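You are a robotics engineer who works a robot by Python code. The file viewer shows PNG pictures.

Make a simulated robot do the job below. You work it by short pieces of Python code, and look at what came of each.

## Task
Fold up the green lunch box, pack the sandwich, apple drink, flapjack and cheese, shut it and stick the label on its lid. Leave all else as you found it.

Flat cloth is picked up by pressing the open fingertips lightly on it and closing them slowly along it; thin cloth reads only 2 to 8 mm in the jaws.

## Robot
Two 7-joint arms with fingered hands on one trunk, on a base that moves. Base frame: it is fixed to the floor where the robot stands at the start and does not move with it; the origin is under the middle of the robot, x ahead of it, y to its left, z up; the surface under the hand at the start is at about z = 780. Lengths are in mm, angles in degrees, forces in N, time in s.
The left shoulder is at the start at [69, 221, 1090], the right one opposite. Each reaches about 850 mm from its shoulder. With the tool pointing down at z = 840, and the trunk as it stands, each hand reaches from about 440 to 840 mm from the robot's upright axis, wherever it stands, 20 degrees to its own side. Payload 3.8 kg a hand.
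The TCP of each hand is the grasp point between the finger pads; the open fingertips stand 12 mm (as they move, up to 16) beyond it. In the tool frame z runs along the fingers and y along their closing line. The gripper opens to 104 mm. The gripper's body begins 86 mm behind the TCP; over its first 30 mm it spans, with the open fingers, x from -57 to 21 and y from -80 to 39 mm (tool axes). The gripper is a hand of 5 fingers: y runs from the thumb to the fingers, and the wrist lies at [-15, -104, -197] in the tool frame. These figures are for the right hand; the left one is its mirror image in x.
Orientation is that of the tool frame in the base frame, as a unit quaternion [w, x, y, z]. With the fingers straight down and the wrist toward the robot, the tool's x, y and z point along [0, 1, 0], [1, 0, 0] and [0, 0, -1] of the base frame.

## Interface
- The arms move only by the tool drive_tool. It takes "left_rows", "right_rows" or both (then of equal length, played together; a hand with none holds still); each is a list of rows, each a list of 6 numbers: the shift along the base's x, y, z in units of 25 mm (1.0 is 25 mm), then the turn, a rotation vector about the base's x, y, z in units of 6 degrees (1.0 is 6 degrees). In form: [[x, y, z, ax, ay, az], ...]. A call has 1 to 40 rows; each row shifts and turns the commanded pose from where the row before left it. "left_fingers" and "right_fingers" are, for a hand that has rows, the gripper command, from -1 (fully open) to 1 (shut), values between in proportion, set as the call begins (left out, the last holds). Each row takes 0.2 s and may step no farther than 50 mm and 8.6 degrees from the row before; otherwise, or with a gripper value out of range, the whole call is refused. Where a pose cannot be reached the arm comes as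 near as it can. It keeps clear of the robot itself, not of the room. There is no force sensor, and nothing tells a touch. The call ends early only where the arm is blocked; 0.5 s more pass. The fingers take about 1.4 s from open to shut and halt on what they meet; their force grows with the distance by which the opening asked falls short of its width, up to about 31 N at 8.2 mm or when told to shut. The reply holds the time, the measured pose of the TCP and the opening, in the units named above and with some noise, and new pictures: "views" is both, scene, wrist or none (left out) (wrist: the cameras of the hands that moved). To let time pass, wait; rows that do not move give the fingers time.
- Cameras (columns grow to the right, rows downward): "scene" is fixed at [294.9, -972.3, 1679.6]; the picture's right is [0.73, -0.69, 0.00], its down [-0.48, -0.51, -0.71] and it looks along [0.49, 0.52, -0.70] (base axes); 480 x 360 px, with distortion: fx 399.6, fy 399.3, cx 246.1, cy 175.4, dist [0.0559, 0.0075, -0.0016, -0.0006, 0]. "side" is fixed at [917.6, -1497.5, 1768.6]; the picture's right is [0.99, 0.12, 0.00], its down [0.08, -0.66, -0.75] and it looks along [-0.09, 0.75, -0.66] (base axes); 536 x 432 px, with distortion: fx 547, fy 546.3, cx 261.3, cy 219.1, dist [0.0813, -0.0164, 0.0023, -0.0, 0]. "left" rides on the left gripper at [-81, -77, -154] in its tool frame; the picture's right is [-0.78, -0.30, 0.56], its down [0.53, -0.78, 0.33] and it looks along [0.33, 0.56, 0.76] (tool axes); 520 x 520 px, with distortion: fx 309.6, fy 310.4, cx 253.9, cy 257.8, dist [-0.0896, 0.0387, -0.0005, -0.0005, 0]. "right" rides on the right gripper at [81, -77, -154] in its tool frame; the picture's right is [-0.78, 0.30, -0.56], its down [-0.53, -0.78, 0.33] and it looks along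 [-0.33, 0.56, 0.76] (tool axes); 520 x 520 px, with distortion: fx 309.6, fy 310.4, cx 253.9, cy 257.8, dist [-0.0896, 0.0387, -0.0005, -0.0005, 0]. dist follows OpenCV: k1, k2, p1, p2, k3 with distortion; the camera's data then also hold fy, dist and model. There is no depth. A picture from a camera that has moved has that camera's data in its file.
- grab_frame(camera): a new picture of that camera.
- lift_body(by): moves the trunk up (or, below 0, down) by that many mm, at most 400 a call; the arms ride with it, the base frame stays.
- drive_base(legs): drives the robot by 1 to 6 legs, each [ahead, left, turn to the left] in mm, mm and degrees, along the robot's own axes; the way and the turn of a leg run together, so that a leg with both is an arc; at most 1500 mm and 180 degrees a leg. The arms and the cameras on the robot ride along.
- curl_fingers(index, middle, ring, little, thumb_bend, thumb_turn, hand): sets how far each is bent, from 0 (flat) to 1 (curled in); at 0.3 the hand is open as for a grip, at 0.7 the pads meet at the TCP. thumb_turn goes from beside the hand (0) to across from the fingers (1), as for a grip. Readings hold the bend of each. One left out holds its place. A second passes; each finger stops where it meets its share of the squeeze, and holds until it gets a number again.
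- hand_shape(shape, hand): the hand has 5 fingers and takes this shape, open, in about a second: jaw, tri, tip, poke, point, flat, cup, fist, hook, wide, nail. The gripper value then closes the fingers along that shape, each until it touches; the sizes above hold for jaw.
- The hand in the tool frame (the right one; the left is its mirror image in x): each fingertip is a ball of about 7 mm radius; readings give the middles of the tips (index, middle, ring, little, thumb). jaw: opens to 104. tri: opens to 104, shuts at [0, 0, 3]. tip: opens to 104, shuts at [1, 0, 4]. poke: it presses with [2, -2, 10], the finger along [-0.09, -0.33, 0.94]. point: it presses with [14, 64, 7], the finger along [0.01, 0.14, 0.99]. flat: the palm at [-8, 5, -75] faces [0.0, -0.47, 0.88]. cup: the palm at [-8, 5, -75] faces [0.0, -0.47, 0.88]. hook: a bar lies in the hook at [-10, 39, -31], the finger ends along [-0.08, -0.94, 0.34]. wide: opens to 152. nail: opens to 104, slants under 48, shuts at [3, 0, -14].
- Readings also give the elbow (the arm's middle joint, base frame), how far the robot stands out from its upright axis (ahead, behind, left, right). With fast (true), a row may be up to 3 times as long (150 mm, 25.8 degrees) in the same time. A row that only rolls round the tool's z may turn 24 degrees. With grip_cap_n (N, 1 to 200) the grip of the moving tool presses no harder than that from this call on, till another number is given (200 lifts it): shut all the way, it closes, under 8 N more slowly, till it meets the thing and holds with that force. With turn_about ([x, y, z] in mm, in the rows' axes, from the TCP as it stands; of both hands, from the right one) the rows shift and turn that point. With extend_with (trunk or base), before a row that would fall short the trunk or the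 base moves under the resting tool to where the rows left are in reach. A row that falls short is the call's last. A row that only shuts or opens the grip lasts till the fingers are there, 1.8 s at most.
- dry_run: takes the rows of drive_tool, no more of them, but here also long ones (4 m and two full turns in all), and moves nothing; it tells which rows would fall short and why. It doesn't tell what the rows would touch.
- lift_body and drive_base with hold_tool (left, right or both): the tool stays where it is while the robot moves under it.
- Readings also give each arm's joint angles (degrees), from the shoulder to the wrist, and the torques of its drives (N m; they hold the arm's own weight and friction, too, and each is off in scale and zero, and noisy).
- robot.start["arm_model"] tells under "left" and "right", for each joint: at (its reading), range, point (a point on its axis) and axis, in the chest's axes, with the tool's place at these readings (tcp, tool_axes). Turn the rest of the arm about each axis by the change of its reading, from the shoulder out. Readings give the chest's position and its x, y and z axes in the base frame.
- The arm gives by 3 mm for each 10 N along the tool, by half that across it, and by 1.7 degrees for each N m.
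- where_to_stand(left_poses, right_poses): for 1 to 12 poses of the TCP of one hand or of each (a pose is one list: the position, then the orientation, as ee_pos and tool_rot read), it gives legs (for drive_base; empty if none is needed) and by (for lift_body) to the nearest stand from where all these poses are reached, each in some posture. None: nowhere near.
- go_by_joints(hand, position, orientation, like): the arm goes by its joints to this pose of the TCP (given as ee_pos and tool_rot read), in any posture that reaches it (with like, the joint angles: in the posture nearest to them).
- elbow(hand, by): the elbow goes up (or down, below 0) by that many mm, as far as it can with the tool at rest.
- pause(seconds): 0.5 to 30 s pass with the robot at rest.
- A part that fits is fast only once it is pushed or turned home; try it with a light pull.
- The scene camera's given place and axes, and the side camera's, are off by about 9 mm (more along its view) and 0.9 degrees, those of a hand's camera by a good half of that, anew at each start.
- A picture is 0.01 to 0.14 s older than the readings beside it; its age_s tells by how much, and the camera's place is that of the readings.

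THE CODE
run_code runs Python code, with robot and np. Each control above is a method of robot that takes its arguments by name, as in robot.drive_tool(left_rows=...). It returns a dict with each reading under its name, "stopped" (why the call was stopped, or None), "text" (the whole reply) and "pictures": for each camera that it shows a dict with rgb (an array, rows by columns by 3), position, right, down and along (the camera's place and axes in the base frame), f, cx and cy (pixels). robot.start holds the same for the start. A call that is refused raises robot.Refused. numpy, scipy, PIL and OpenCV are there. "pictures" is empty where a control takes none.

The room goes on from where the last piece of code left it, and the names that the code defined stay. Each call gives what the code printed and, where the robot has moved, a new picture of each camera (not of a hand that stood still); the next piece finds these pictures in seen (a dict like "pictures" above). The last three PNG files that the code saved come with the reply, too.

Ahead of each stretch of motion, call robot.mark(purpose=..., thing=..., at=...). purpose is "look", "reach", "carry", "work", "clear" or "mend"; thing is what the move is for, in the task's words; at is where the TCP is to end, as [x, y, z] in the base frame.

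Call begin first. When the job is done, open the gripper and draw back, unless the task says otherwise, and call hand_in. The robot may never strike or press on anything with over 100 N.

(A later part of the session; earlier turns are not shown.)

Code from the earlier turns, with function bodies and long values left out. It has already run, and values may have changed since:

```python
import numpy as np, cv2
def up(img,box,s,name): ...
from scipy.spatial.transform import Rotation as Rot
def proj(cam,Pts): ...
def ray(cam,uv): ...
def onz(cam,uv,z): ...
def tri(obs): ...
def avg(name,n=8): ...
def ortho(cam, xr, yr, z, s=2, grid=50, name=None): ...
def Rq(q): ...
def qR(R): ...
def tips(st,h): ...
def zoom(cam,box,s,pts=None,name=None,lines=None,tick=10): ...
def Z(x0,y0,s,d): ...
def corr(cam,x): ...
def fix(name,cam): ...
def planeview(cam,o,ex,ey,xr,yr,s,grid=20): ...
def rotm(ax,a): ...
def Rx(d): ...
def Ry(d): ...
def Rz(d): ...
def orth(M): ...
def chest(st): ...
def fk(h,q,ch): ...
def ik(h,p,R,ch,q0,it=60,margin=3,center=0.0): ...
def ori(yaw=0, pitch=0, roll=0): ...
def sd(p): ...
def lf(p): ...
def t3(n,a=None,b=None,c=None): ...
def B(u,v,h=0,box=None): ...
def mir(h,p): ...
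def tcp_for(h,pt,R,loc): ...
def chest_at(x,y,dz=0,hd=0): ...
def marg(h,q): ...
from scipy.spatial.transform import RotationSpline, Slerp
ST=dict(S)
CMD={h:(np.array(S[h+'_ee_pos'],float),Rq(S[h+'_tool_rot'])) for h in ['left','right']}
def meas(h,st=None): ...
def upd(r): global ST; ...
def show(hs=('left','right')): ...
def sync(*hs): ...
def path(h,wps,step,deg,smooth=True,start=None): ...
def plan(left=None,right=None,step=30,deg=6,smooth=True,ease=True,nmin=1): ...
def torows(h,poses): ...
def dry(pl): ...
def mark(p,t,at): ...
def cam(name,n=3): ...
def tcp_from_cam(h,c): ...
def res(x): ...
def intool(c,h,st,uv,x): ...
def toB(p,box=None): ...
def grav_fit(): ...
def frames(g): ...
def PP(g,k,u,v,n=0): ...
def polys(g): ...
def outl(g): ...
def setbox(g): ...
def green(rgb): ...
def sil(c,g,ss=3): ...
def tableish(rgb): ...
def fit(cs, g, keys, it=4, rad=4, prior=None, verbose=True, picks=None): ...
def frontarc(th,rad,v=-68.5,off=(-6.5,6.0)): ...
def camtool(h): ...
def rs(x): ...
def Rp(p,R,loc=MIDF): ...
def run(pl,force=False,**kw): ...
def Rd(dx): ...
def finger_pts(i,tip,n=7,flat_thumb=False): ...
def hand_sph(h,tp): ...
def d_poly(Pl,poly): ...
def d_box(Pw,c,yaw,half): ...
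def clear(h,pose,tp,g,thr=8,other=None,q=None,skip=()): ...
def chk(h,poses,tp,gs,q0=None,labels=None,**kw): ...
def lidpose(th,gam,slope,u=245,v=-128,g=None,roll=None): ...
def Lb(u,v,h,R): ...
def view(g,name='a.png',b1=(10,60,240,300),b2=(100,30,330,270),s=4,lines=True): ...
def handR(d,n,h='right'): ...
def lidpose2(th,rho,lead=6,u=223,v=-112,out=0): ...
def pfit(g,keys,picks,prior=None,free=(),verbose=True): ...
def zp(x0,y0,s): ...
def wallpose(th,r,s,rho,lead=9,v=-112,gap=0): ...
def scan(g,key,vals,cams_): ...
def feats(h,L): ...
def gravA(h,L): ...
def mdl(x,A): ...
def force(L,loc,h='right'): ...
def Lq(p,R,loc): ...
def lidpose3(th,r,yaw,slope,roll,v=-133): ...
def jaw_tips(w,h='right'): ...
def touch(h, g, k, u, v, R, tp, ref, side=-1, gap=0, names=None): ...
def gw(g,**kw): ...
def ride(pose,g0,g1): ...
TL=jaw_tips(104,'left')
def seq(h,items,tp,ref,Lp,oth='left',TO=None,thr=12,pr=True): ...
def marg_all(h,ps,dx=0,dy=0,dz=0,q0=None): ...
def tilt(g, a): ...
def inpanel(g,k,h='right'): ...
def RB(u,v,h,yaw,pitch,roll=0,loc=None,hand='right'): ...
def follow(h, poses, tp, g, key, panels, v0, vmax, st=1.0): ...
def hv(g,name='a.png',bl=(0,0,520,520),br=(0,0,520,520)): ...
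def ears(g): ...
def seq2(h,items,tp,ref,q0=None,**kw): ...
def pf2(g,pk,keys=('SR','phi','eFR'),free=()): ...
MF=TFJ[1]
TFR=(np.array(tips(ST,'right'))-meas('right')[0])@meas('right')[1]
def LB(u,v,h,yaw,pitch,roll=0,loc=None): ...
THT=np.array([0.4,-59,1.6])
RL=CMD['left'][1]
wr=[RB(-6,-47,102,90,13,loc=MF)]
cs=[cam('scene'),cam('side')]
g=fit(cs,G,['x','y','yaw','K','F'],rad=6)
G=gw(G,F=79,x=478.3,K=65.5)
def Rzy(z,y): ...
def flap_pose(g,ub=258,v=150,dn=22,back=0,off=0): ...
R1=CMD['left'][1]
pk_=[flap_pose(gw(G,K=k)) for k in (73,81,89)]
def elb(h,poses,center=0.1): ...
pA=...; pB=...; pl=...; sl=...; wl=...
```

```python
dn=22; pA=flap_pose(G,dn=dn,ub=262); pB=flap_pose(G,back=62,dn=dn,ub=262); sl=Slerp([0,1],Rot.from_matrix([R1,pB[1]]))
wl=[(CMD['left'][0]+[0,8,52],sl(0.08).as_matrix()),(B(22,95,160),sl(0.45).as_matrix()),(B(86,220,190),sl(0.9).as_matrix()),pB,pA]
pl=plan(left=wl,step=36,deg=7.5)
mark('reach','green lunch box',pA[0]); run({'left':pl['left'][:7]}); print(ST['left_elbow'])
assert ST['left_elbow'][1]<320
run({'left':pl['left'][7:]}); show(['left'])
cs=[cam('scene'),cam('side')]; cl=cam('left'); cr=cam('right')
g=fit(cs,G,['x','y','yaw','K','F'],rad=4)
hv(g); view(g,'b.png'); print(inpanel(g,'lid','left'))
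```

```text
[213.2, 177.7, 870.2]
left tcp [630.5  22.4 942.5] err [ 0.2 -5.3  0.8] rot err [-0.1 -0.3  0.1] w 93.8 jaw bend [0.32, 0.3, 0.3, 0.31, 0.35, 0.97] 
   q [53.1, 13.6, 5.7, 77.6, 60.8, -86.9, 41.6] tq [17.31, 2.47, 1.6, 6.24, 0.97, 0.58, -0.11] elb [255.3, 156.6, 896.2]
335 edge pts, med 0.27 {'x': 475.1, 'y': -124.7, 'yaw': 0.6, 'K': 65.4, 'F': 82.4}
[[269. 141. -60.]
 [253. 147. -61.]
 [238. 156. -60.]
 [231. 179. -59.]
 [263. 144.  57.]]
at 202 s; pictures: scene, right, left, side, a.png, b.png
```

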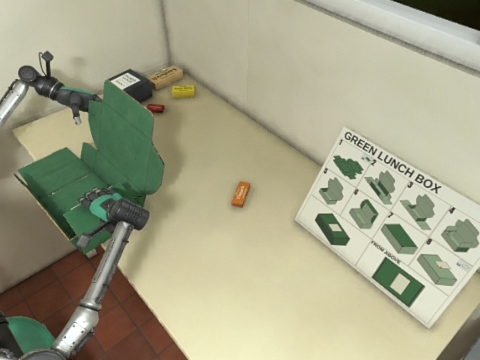

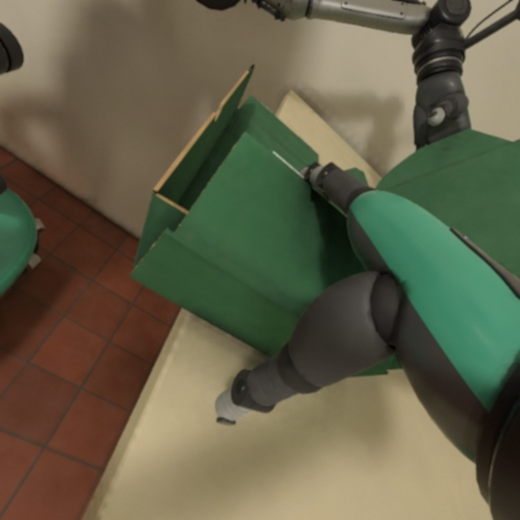

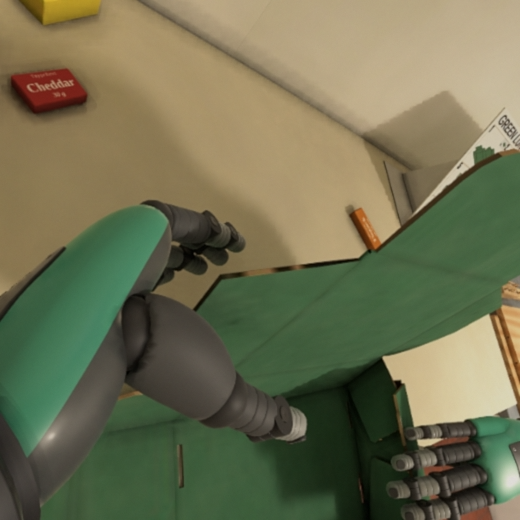

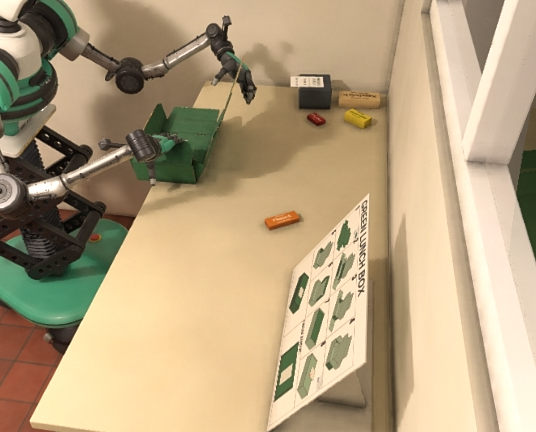

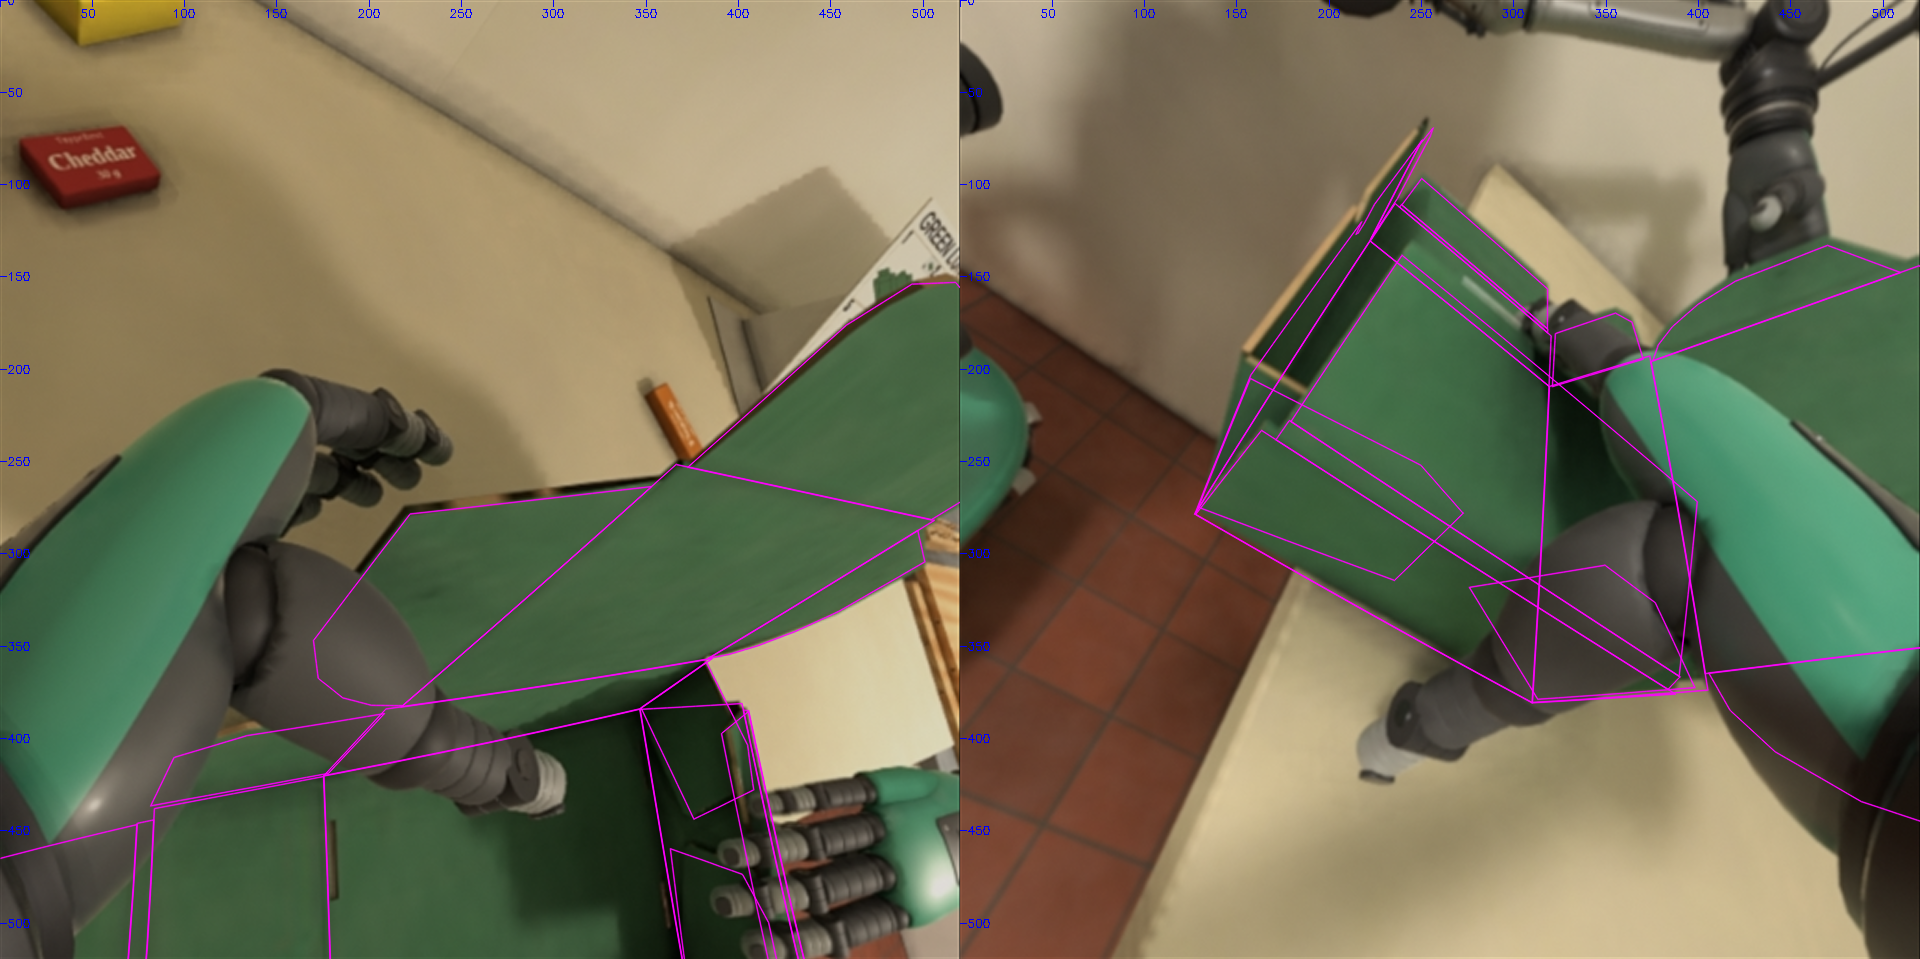

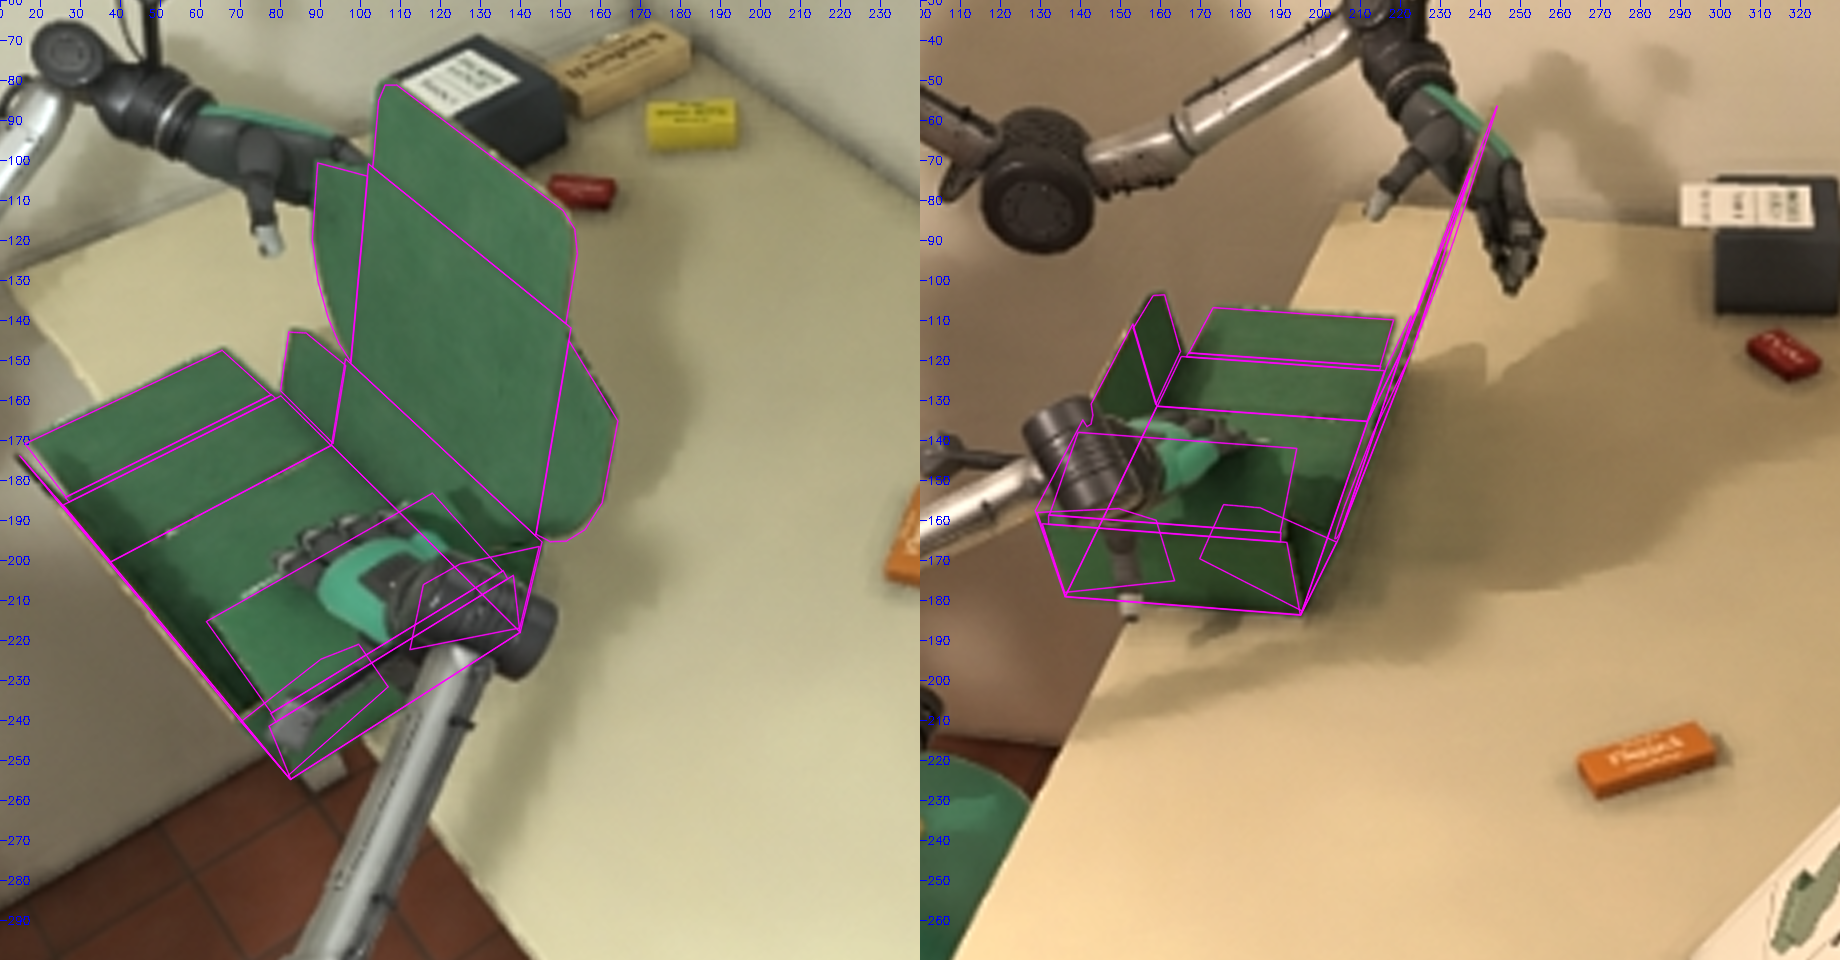

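```python
G=gw(G,x=477.5,F=80)
wl=[flap_pose(gw(G,K=k),ub=262) for k in (70,76,82,88)]
pl=plan(left=wl,step=11,deg=4); print(len(pl['left']))
mark('work','green lunch box',wl[-1][0]); run(pl,left_fingers=1,grip_cap_n=10); show(['left'])
print(force(ST,[0,0,0],'left')[0].round(1),force(ST,MF,'right')[0].round(1))
cs=[cam('scene'),cam('side')]; cl=cam('left'); cr=cam('right')
g=fit(cs,gw(G,K=88),['x','y','yaw','K','lid'],rad=5)
hv(g); view(g,'b.png'); print(inpanel(g,'lid','left'))
```

```text
8
left tcp [562.4  25.3 954.2] err [-0.5 -1.4 -0.7] rot err [ 0.  -0.2  0. ] w 46.2 jaw bend [0.48, 0.54, 0.54, 0.44, 0.54, 1.0] 
   q [33.3, 13.9, 11.4, 103.4, 68.4, -76.8, 29.9] tq [13.11, 2.57, 1.86, 5.57, 0.92, 0.68, -0.11] elb [178.1, 161.7, 835.1]
[-1.2  1.  -0.3] [ 0.1 -0.1 -1.3]
412 edge pts, med 0.48 {'x': 476.2, 'y': -125.1, 'yaw': 1.0, 'K': 80.2, 'lid': 5.9}
[[270. 143. -17.]
 [252. 149. -10.]
 [240. 159. -13.]
 [231. 176. -28.]
 [258. 147.  45.]]
at 206 s; pictures: scene, left, side, a.png, b.png
```

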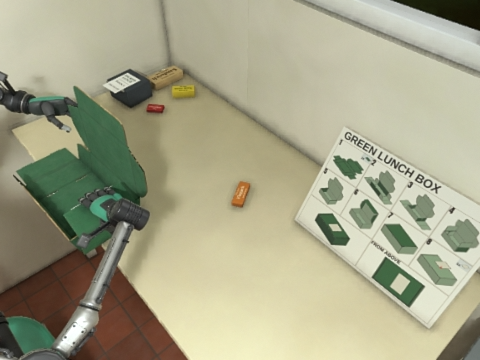

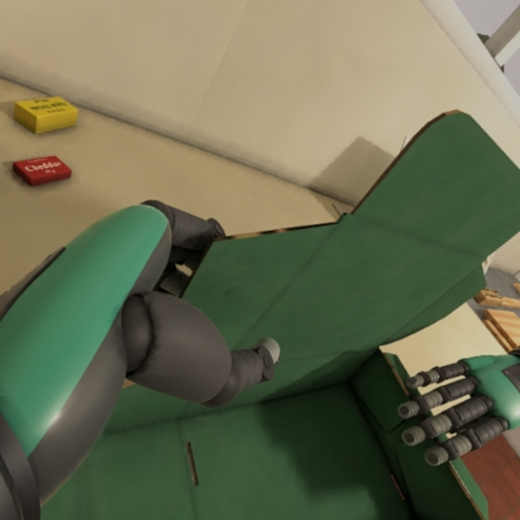

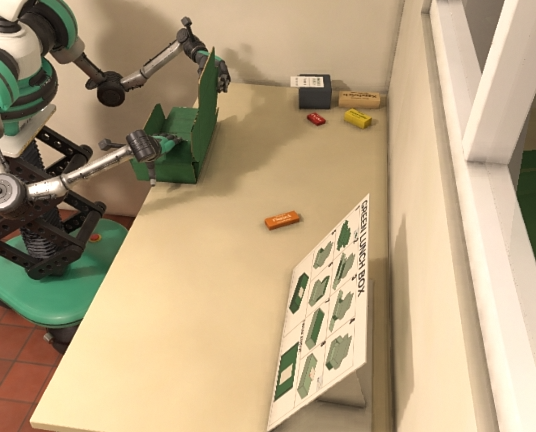

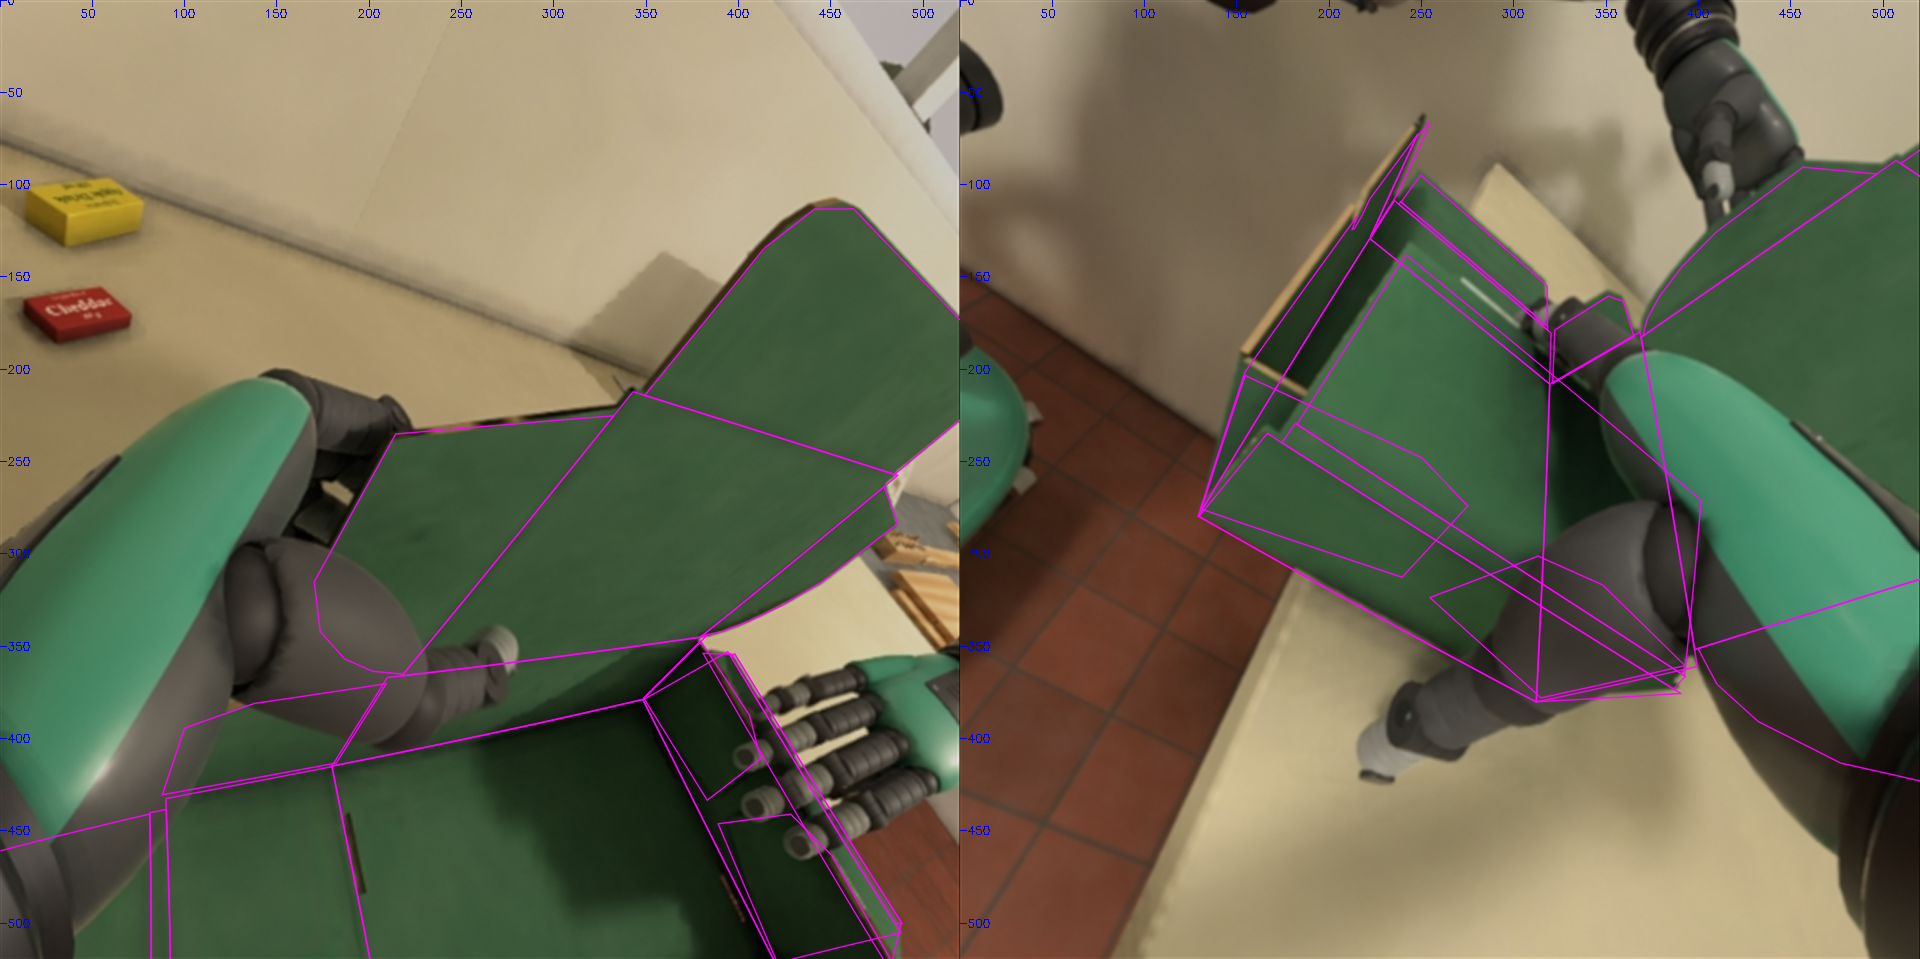

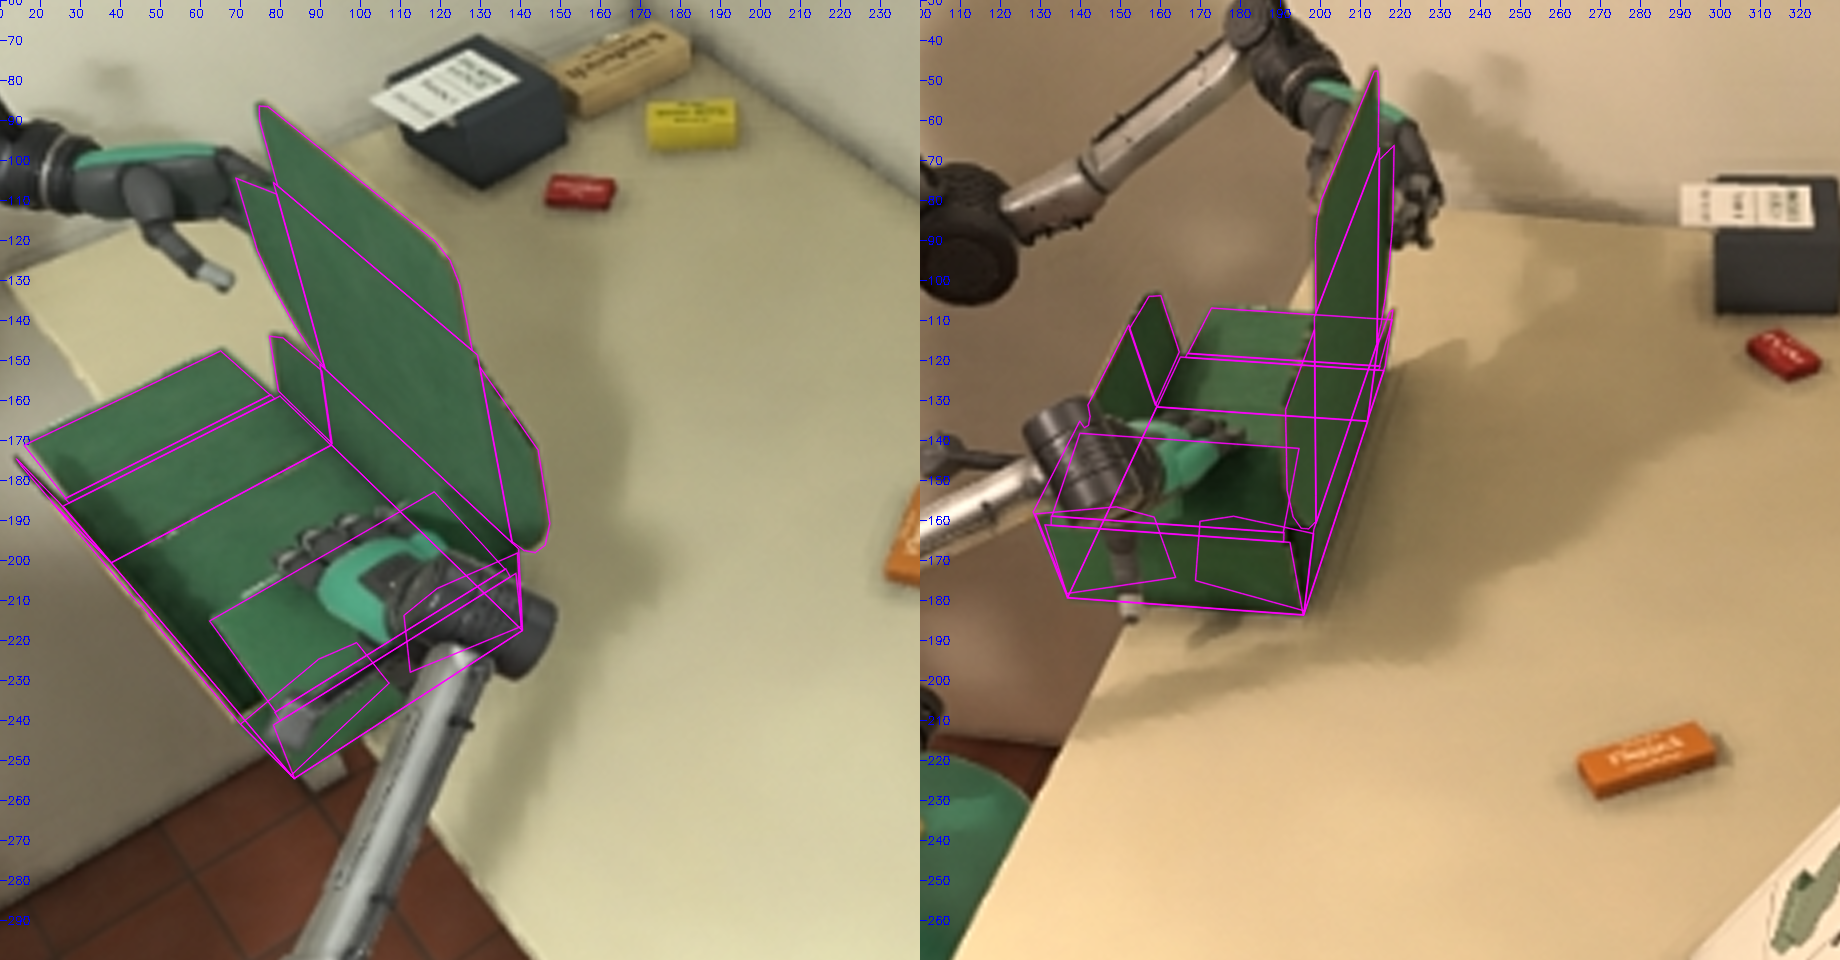

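```python
upd(robot.pause(seconds=0.5)); show(['left']); print(force(ST,[0,0,0],'left')[0].round(1),force(ST,MF,'right')[0].round(1))
cs=[cam('scene'),cam('side')]; cl=cam('left'); cr=cam('right')
g=fit(cs,g,['x','y','yaw','K','lid'],rad=5)
hv(g); print(inpanel(g,'lid','left'))
```

```text
left tcp [562.4  25.6 954.3] err [-0.5 -1.1 -0.6] rot err [ 0.1 -0.1 -0.1] w 13.3 jaw bend [0.7, 0.67, 0.62, 0.69, 0.65, 1.0] 
   q [33.3, 13.9, 11.5, 103.3, 68.4, -76.9, 29.9] tq [12.38, 3.03, 1.06, 5.94, 0.77, 0.66, -0.09] elb [178.1, 161.7, 835.1]
[-0.3 -0.1 -0.9] [-0.1 -0.  -1.8]
421 edge pts, med 0.27 {'x': 473.8, 'y': -125.5, 'yaw': 2.4, 'K': 83.4, 'lid': 7.0}
[[265. 142.  -7.]
 [251. 148. -11.]
 [237. 157. -17.]
 [226. 174. -10.]
 [262. 148.   8.]]
at 209 s; pictures: scene, left, side, a.png
```

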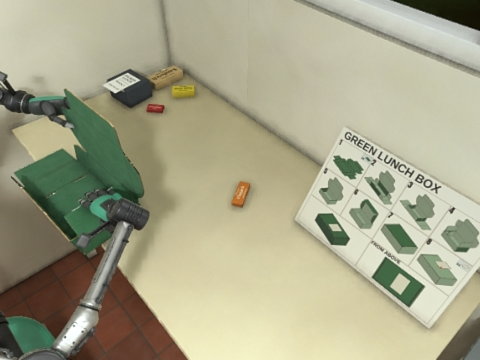

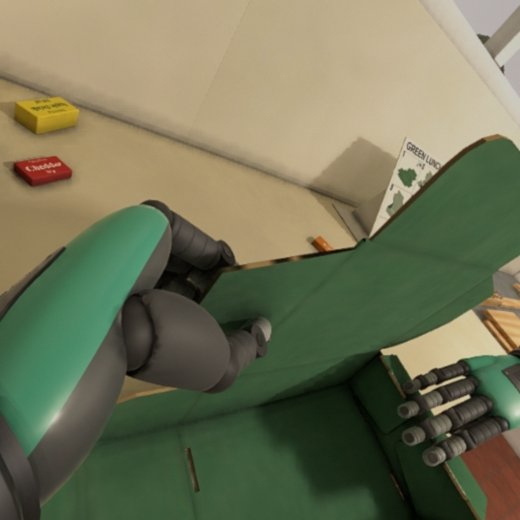

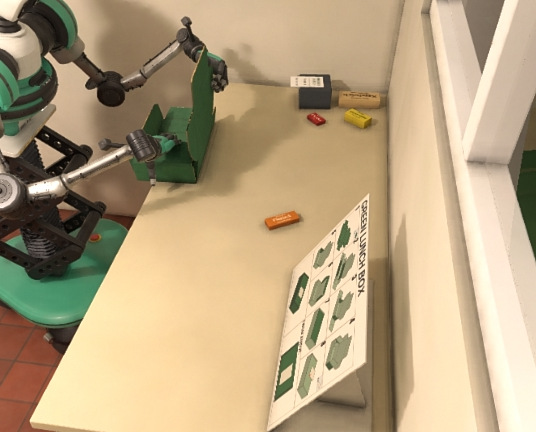

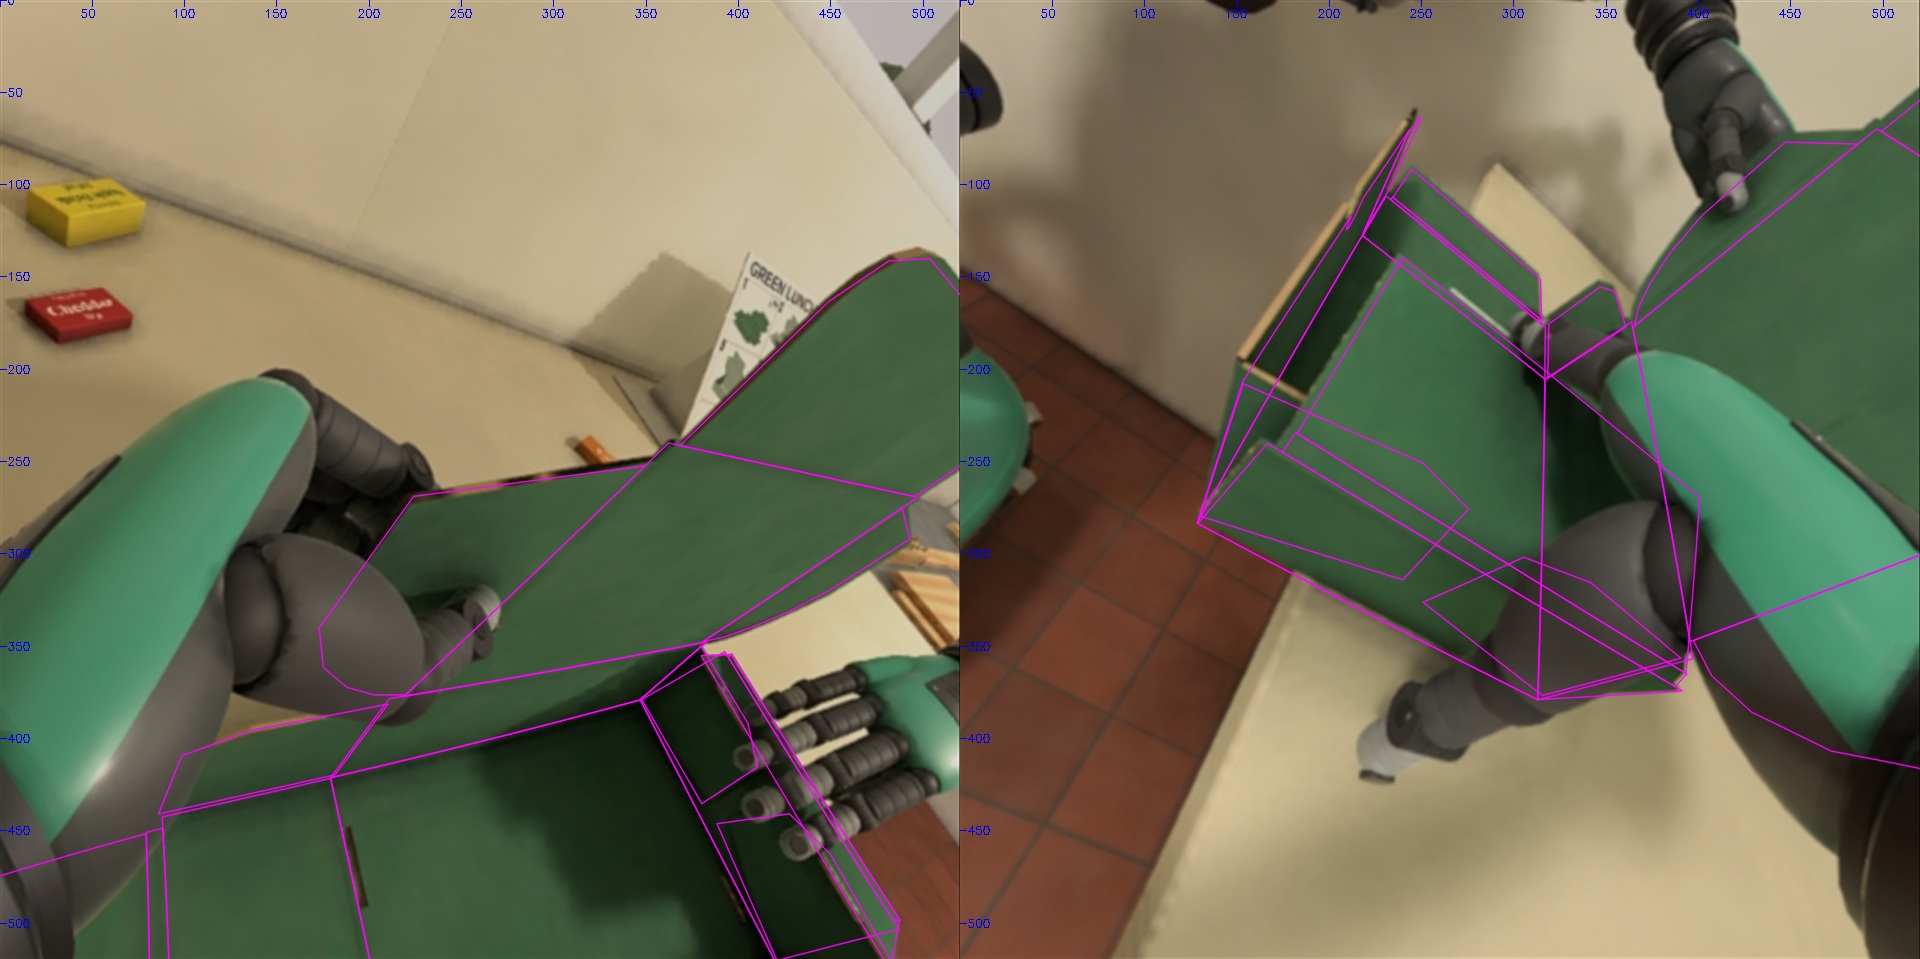

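```python
G=gw(g,x=475,SR=77,tR=43,IR=43,eFR=88,eKR=88); setbox(G)
print(toB(CMD['right'][0]+CMD['right'][1]@MF).round(0))
wp=[RB(-4,-40,90,90,11,loc=MF),RB(-4,-41,72,90,4,loc=MF)]
pl=plan(right=wp,step=9,deg=4); mark('work','green lunch box',wp[-1][0]); run(pl)
show(['right']); print(force(ST,[0,0,0],'left')[0].round(1),force(ST,MF,'right')[0].round(1)); print(np.array([toB(t) for t in tips(ST,'right')]).round(0))
cs=[cam('scene'),cam('side')]; cl=cam('left'); cr=cam('right')
g=fit(cs,gw(G,SR=84,tR=53,IR=53),['x','y','yaw','K','lid'],rad=4)
hv(g); view(g,'b.png'); print(inpanel(g,'IR'))
```

```text
[ -4. -46. 102.]
right tcp [ 466.5 -269.   832.6] err [0.3 0.8 4.4] rot err [ 0.9 -0.2 -0.3] w 146.2 fingers bend [0.0, 0.03, 0.02, 0.0, 0.31, 0.99] 
   q [53.5, 45.1, -38.2, 99.7, 93.9, -82.0, -54.8] tq [11.19, 5.32, 6.01, 1.43, -0.77, -0.36, 0.03] elb [206.6, -549.4, 941.5]
[-0.4 -0.1 -1.6] [ 0.5 -3.1 -5.6]
[[ -27.  -46.   89.]
 [  -3.  -42.   78.]
 [  17.  -51.   83.]
 [  40.  -69.   99.]
 [ -15. -203.   46.]]
418 edge pts, med 0.25 {'x': 474.8, 'y': -127.1, 'yaw': 2.4, 'K': 84.7, 'lid': 6.3}
[[ -27. -303.  -20.]
 [  -2. -310.  -10.]
 [  18. -300.  -13.]
 [  41. -279.  -26.]
 [ -15. -156.   49.]]
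at 210 s; pictures: scene, right, left, side, a.png, b.png
```

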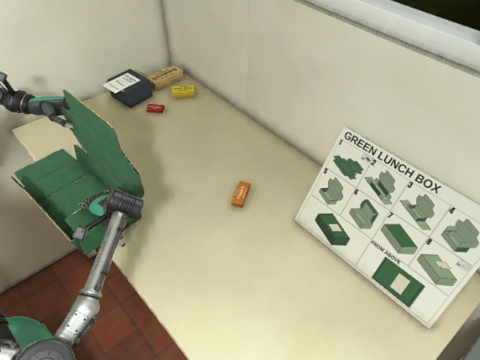

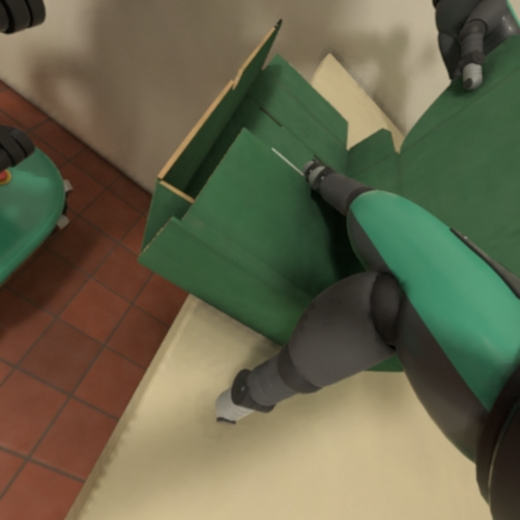

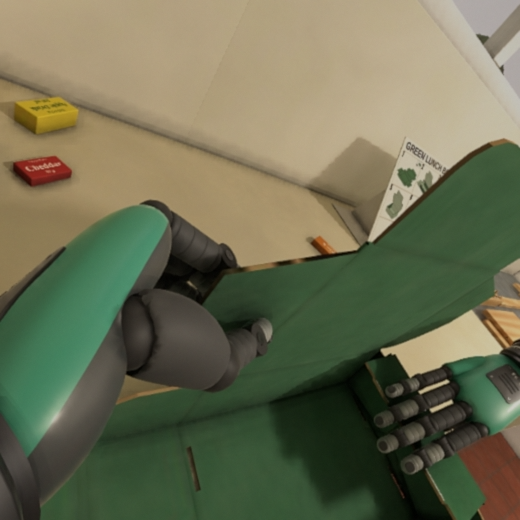

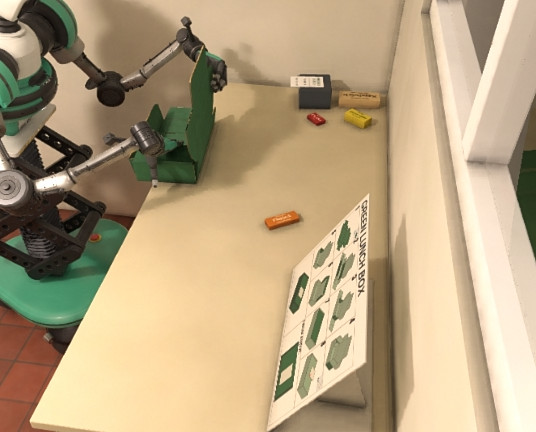

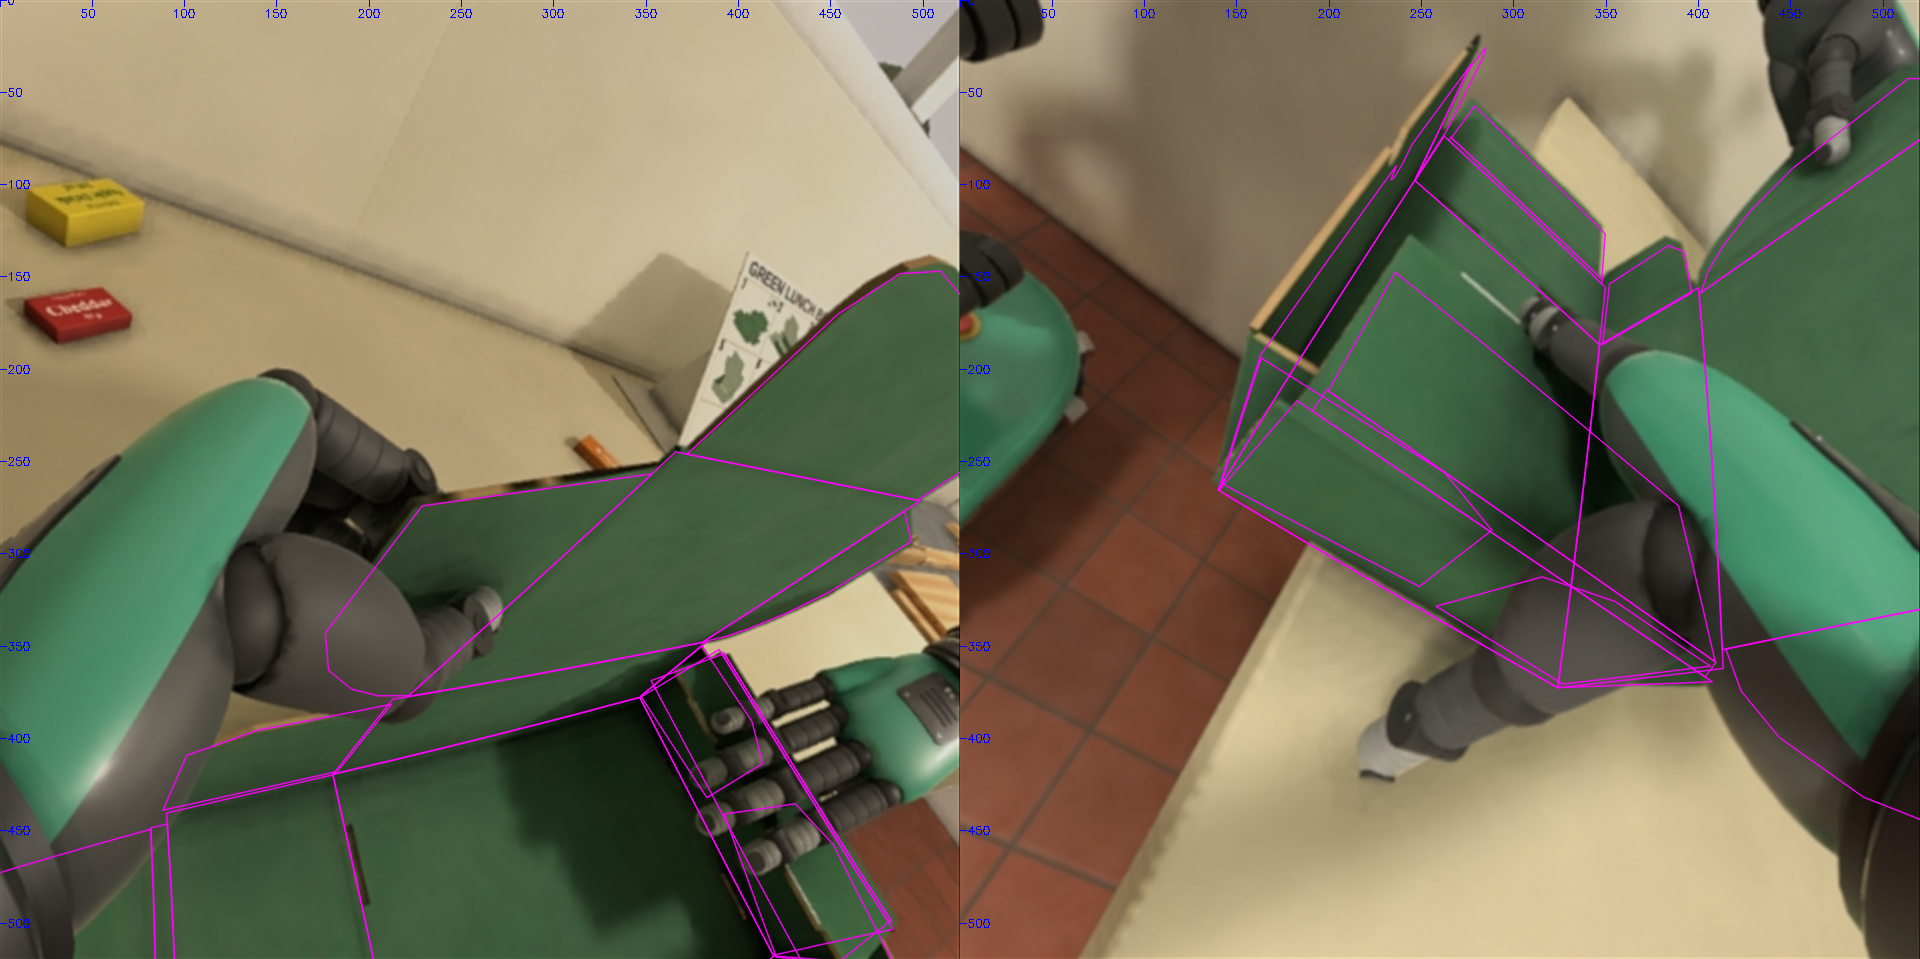

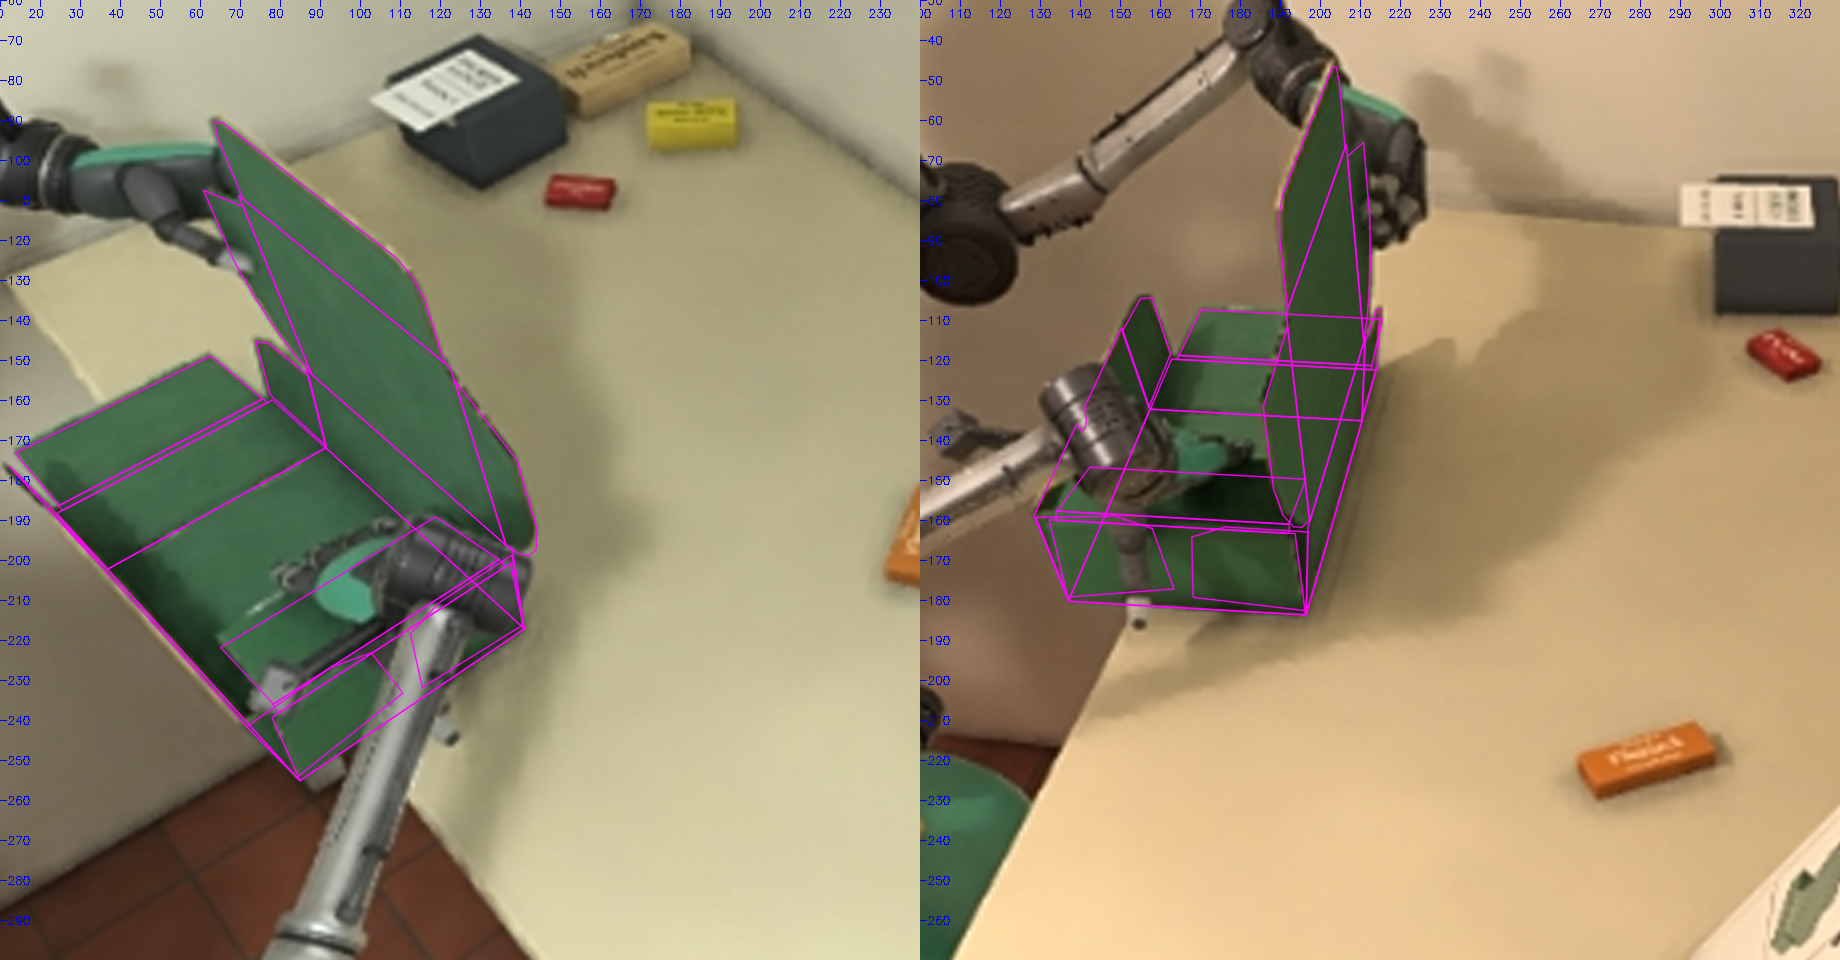

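```python
G=gw(g,SR=78,tR=52,IR=52,x=475.5); setbox(G)
r=upd(robot.curl_fingers(thumb_bend=0.68,hand='right'))
print(np.array([toB(t) for t in tips(ST,'right')]).round(0), ST['right_bend'])
pc,Rc=CMD['right']; print(toB(pc).round(0))
pl=plan(right=[(B(-14,-137,53),Rc),(B(-14,-129,53),Rc)],step=6,deg=4); run(pl)
show(['right']); print(force(ST,[0,0,0],'left')[0].round(1),force(ST,MF,'right')[0].round(1)); print(np.array([toB(t) for t in tips(ST,'right')]).round(0))
cs=[cam('scene'),cam('side')]; cl=cam('left'); cr=cam('right')
g=fit(cs,gw(G,SR=89,tR=46,IR=46),['x','y','yaw','K','lid'],rad=4)
hv(g); view(g,'b.png'); print(inpanel(g,'IR'))
```

```text
[[ -25.  -48.   80.]
 [  -2.  -40.   72.]
 [  20.  -48.   80.]
 [  42.  -69.   94.]
 [ -18. -161.   43.]] [0.01, 0.02, 0.0, 0.0, 0.19, 1.0]
[ -15. -142.   49.]
right tcp [ 466.9 -256.7  833.1] err [-0.1 -0.1  0.8] rot err [ 0.4  0.1 -0.5] w 104.7 fingers bend [0.01, 0.02, 0.02, 0.0, 0.32, 1.0] 
   q [54.5, 43.6, -39.2, 100.0, 92.5, -82.1, -52.6] tq [12.92, 3.32, 6.95, 3.14, 0.58, 0.24, 0.08] elb [217.7, -544.3, 941.6]
[-0.2  0.4 -2.9] [-0.1 -0.  -1.5]
[[ -25.  -37.   85.]
 [  -2.  -28.   76.]
 [  19.  -37.   83.]
 [  40.  -56.   95.]
 [ -19. -149.   46.]]
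445 edge pts, med 0.25 {'x': 475.6, 'y': -128.3, 'yaw': 2.6, 'K': 85.4, 'lid': 5.0}
[[ -25. -308.   -1.]
 [  -2. -317.    7.]
 [  19. -308.    1.]
 [  40. -288.  -11.]
 [ -20. -196.   39.]]
at 214 s; pictures: scene, right, side, a.png, b.png
```

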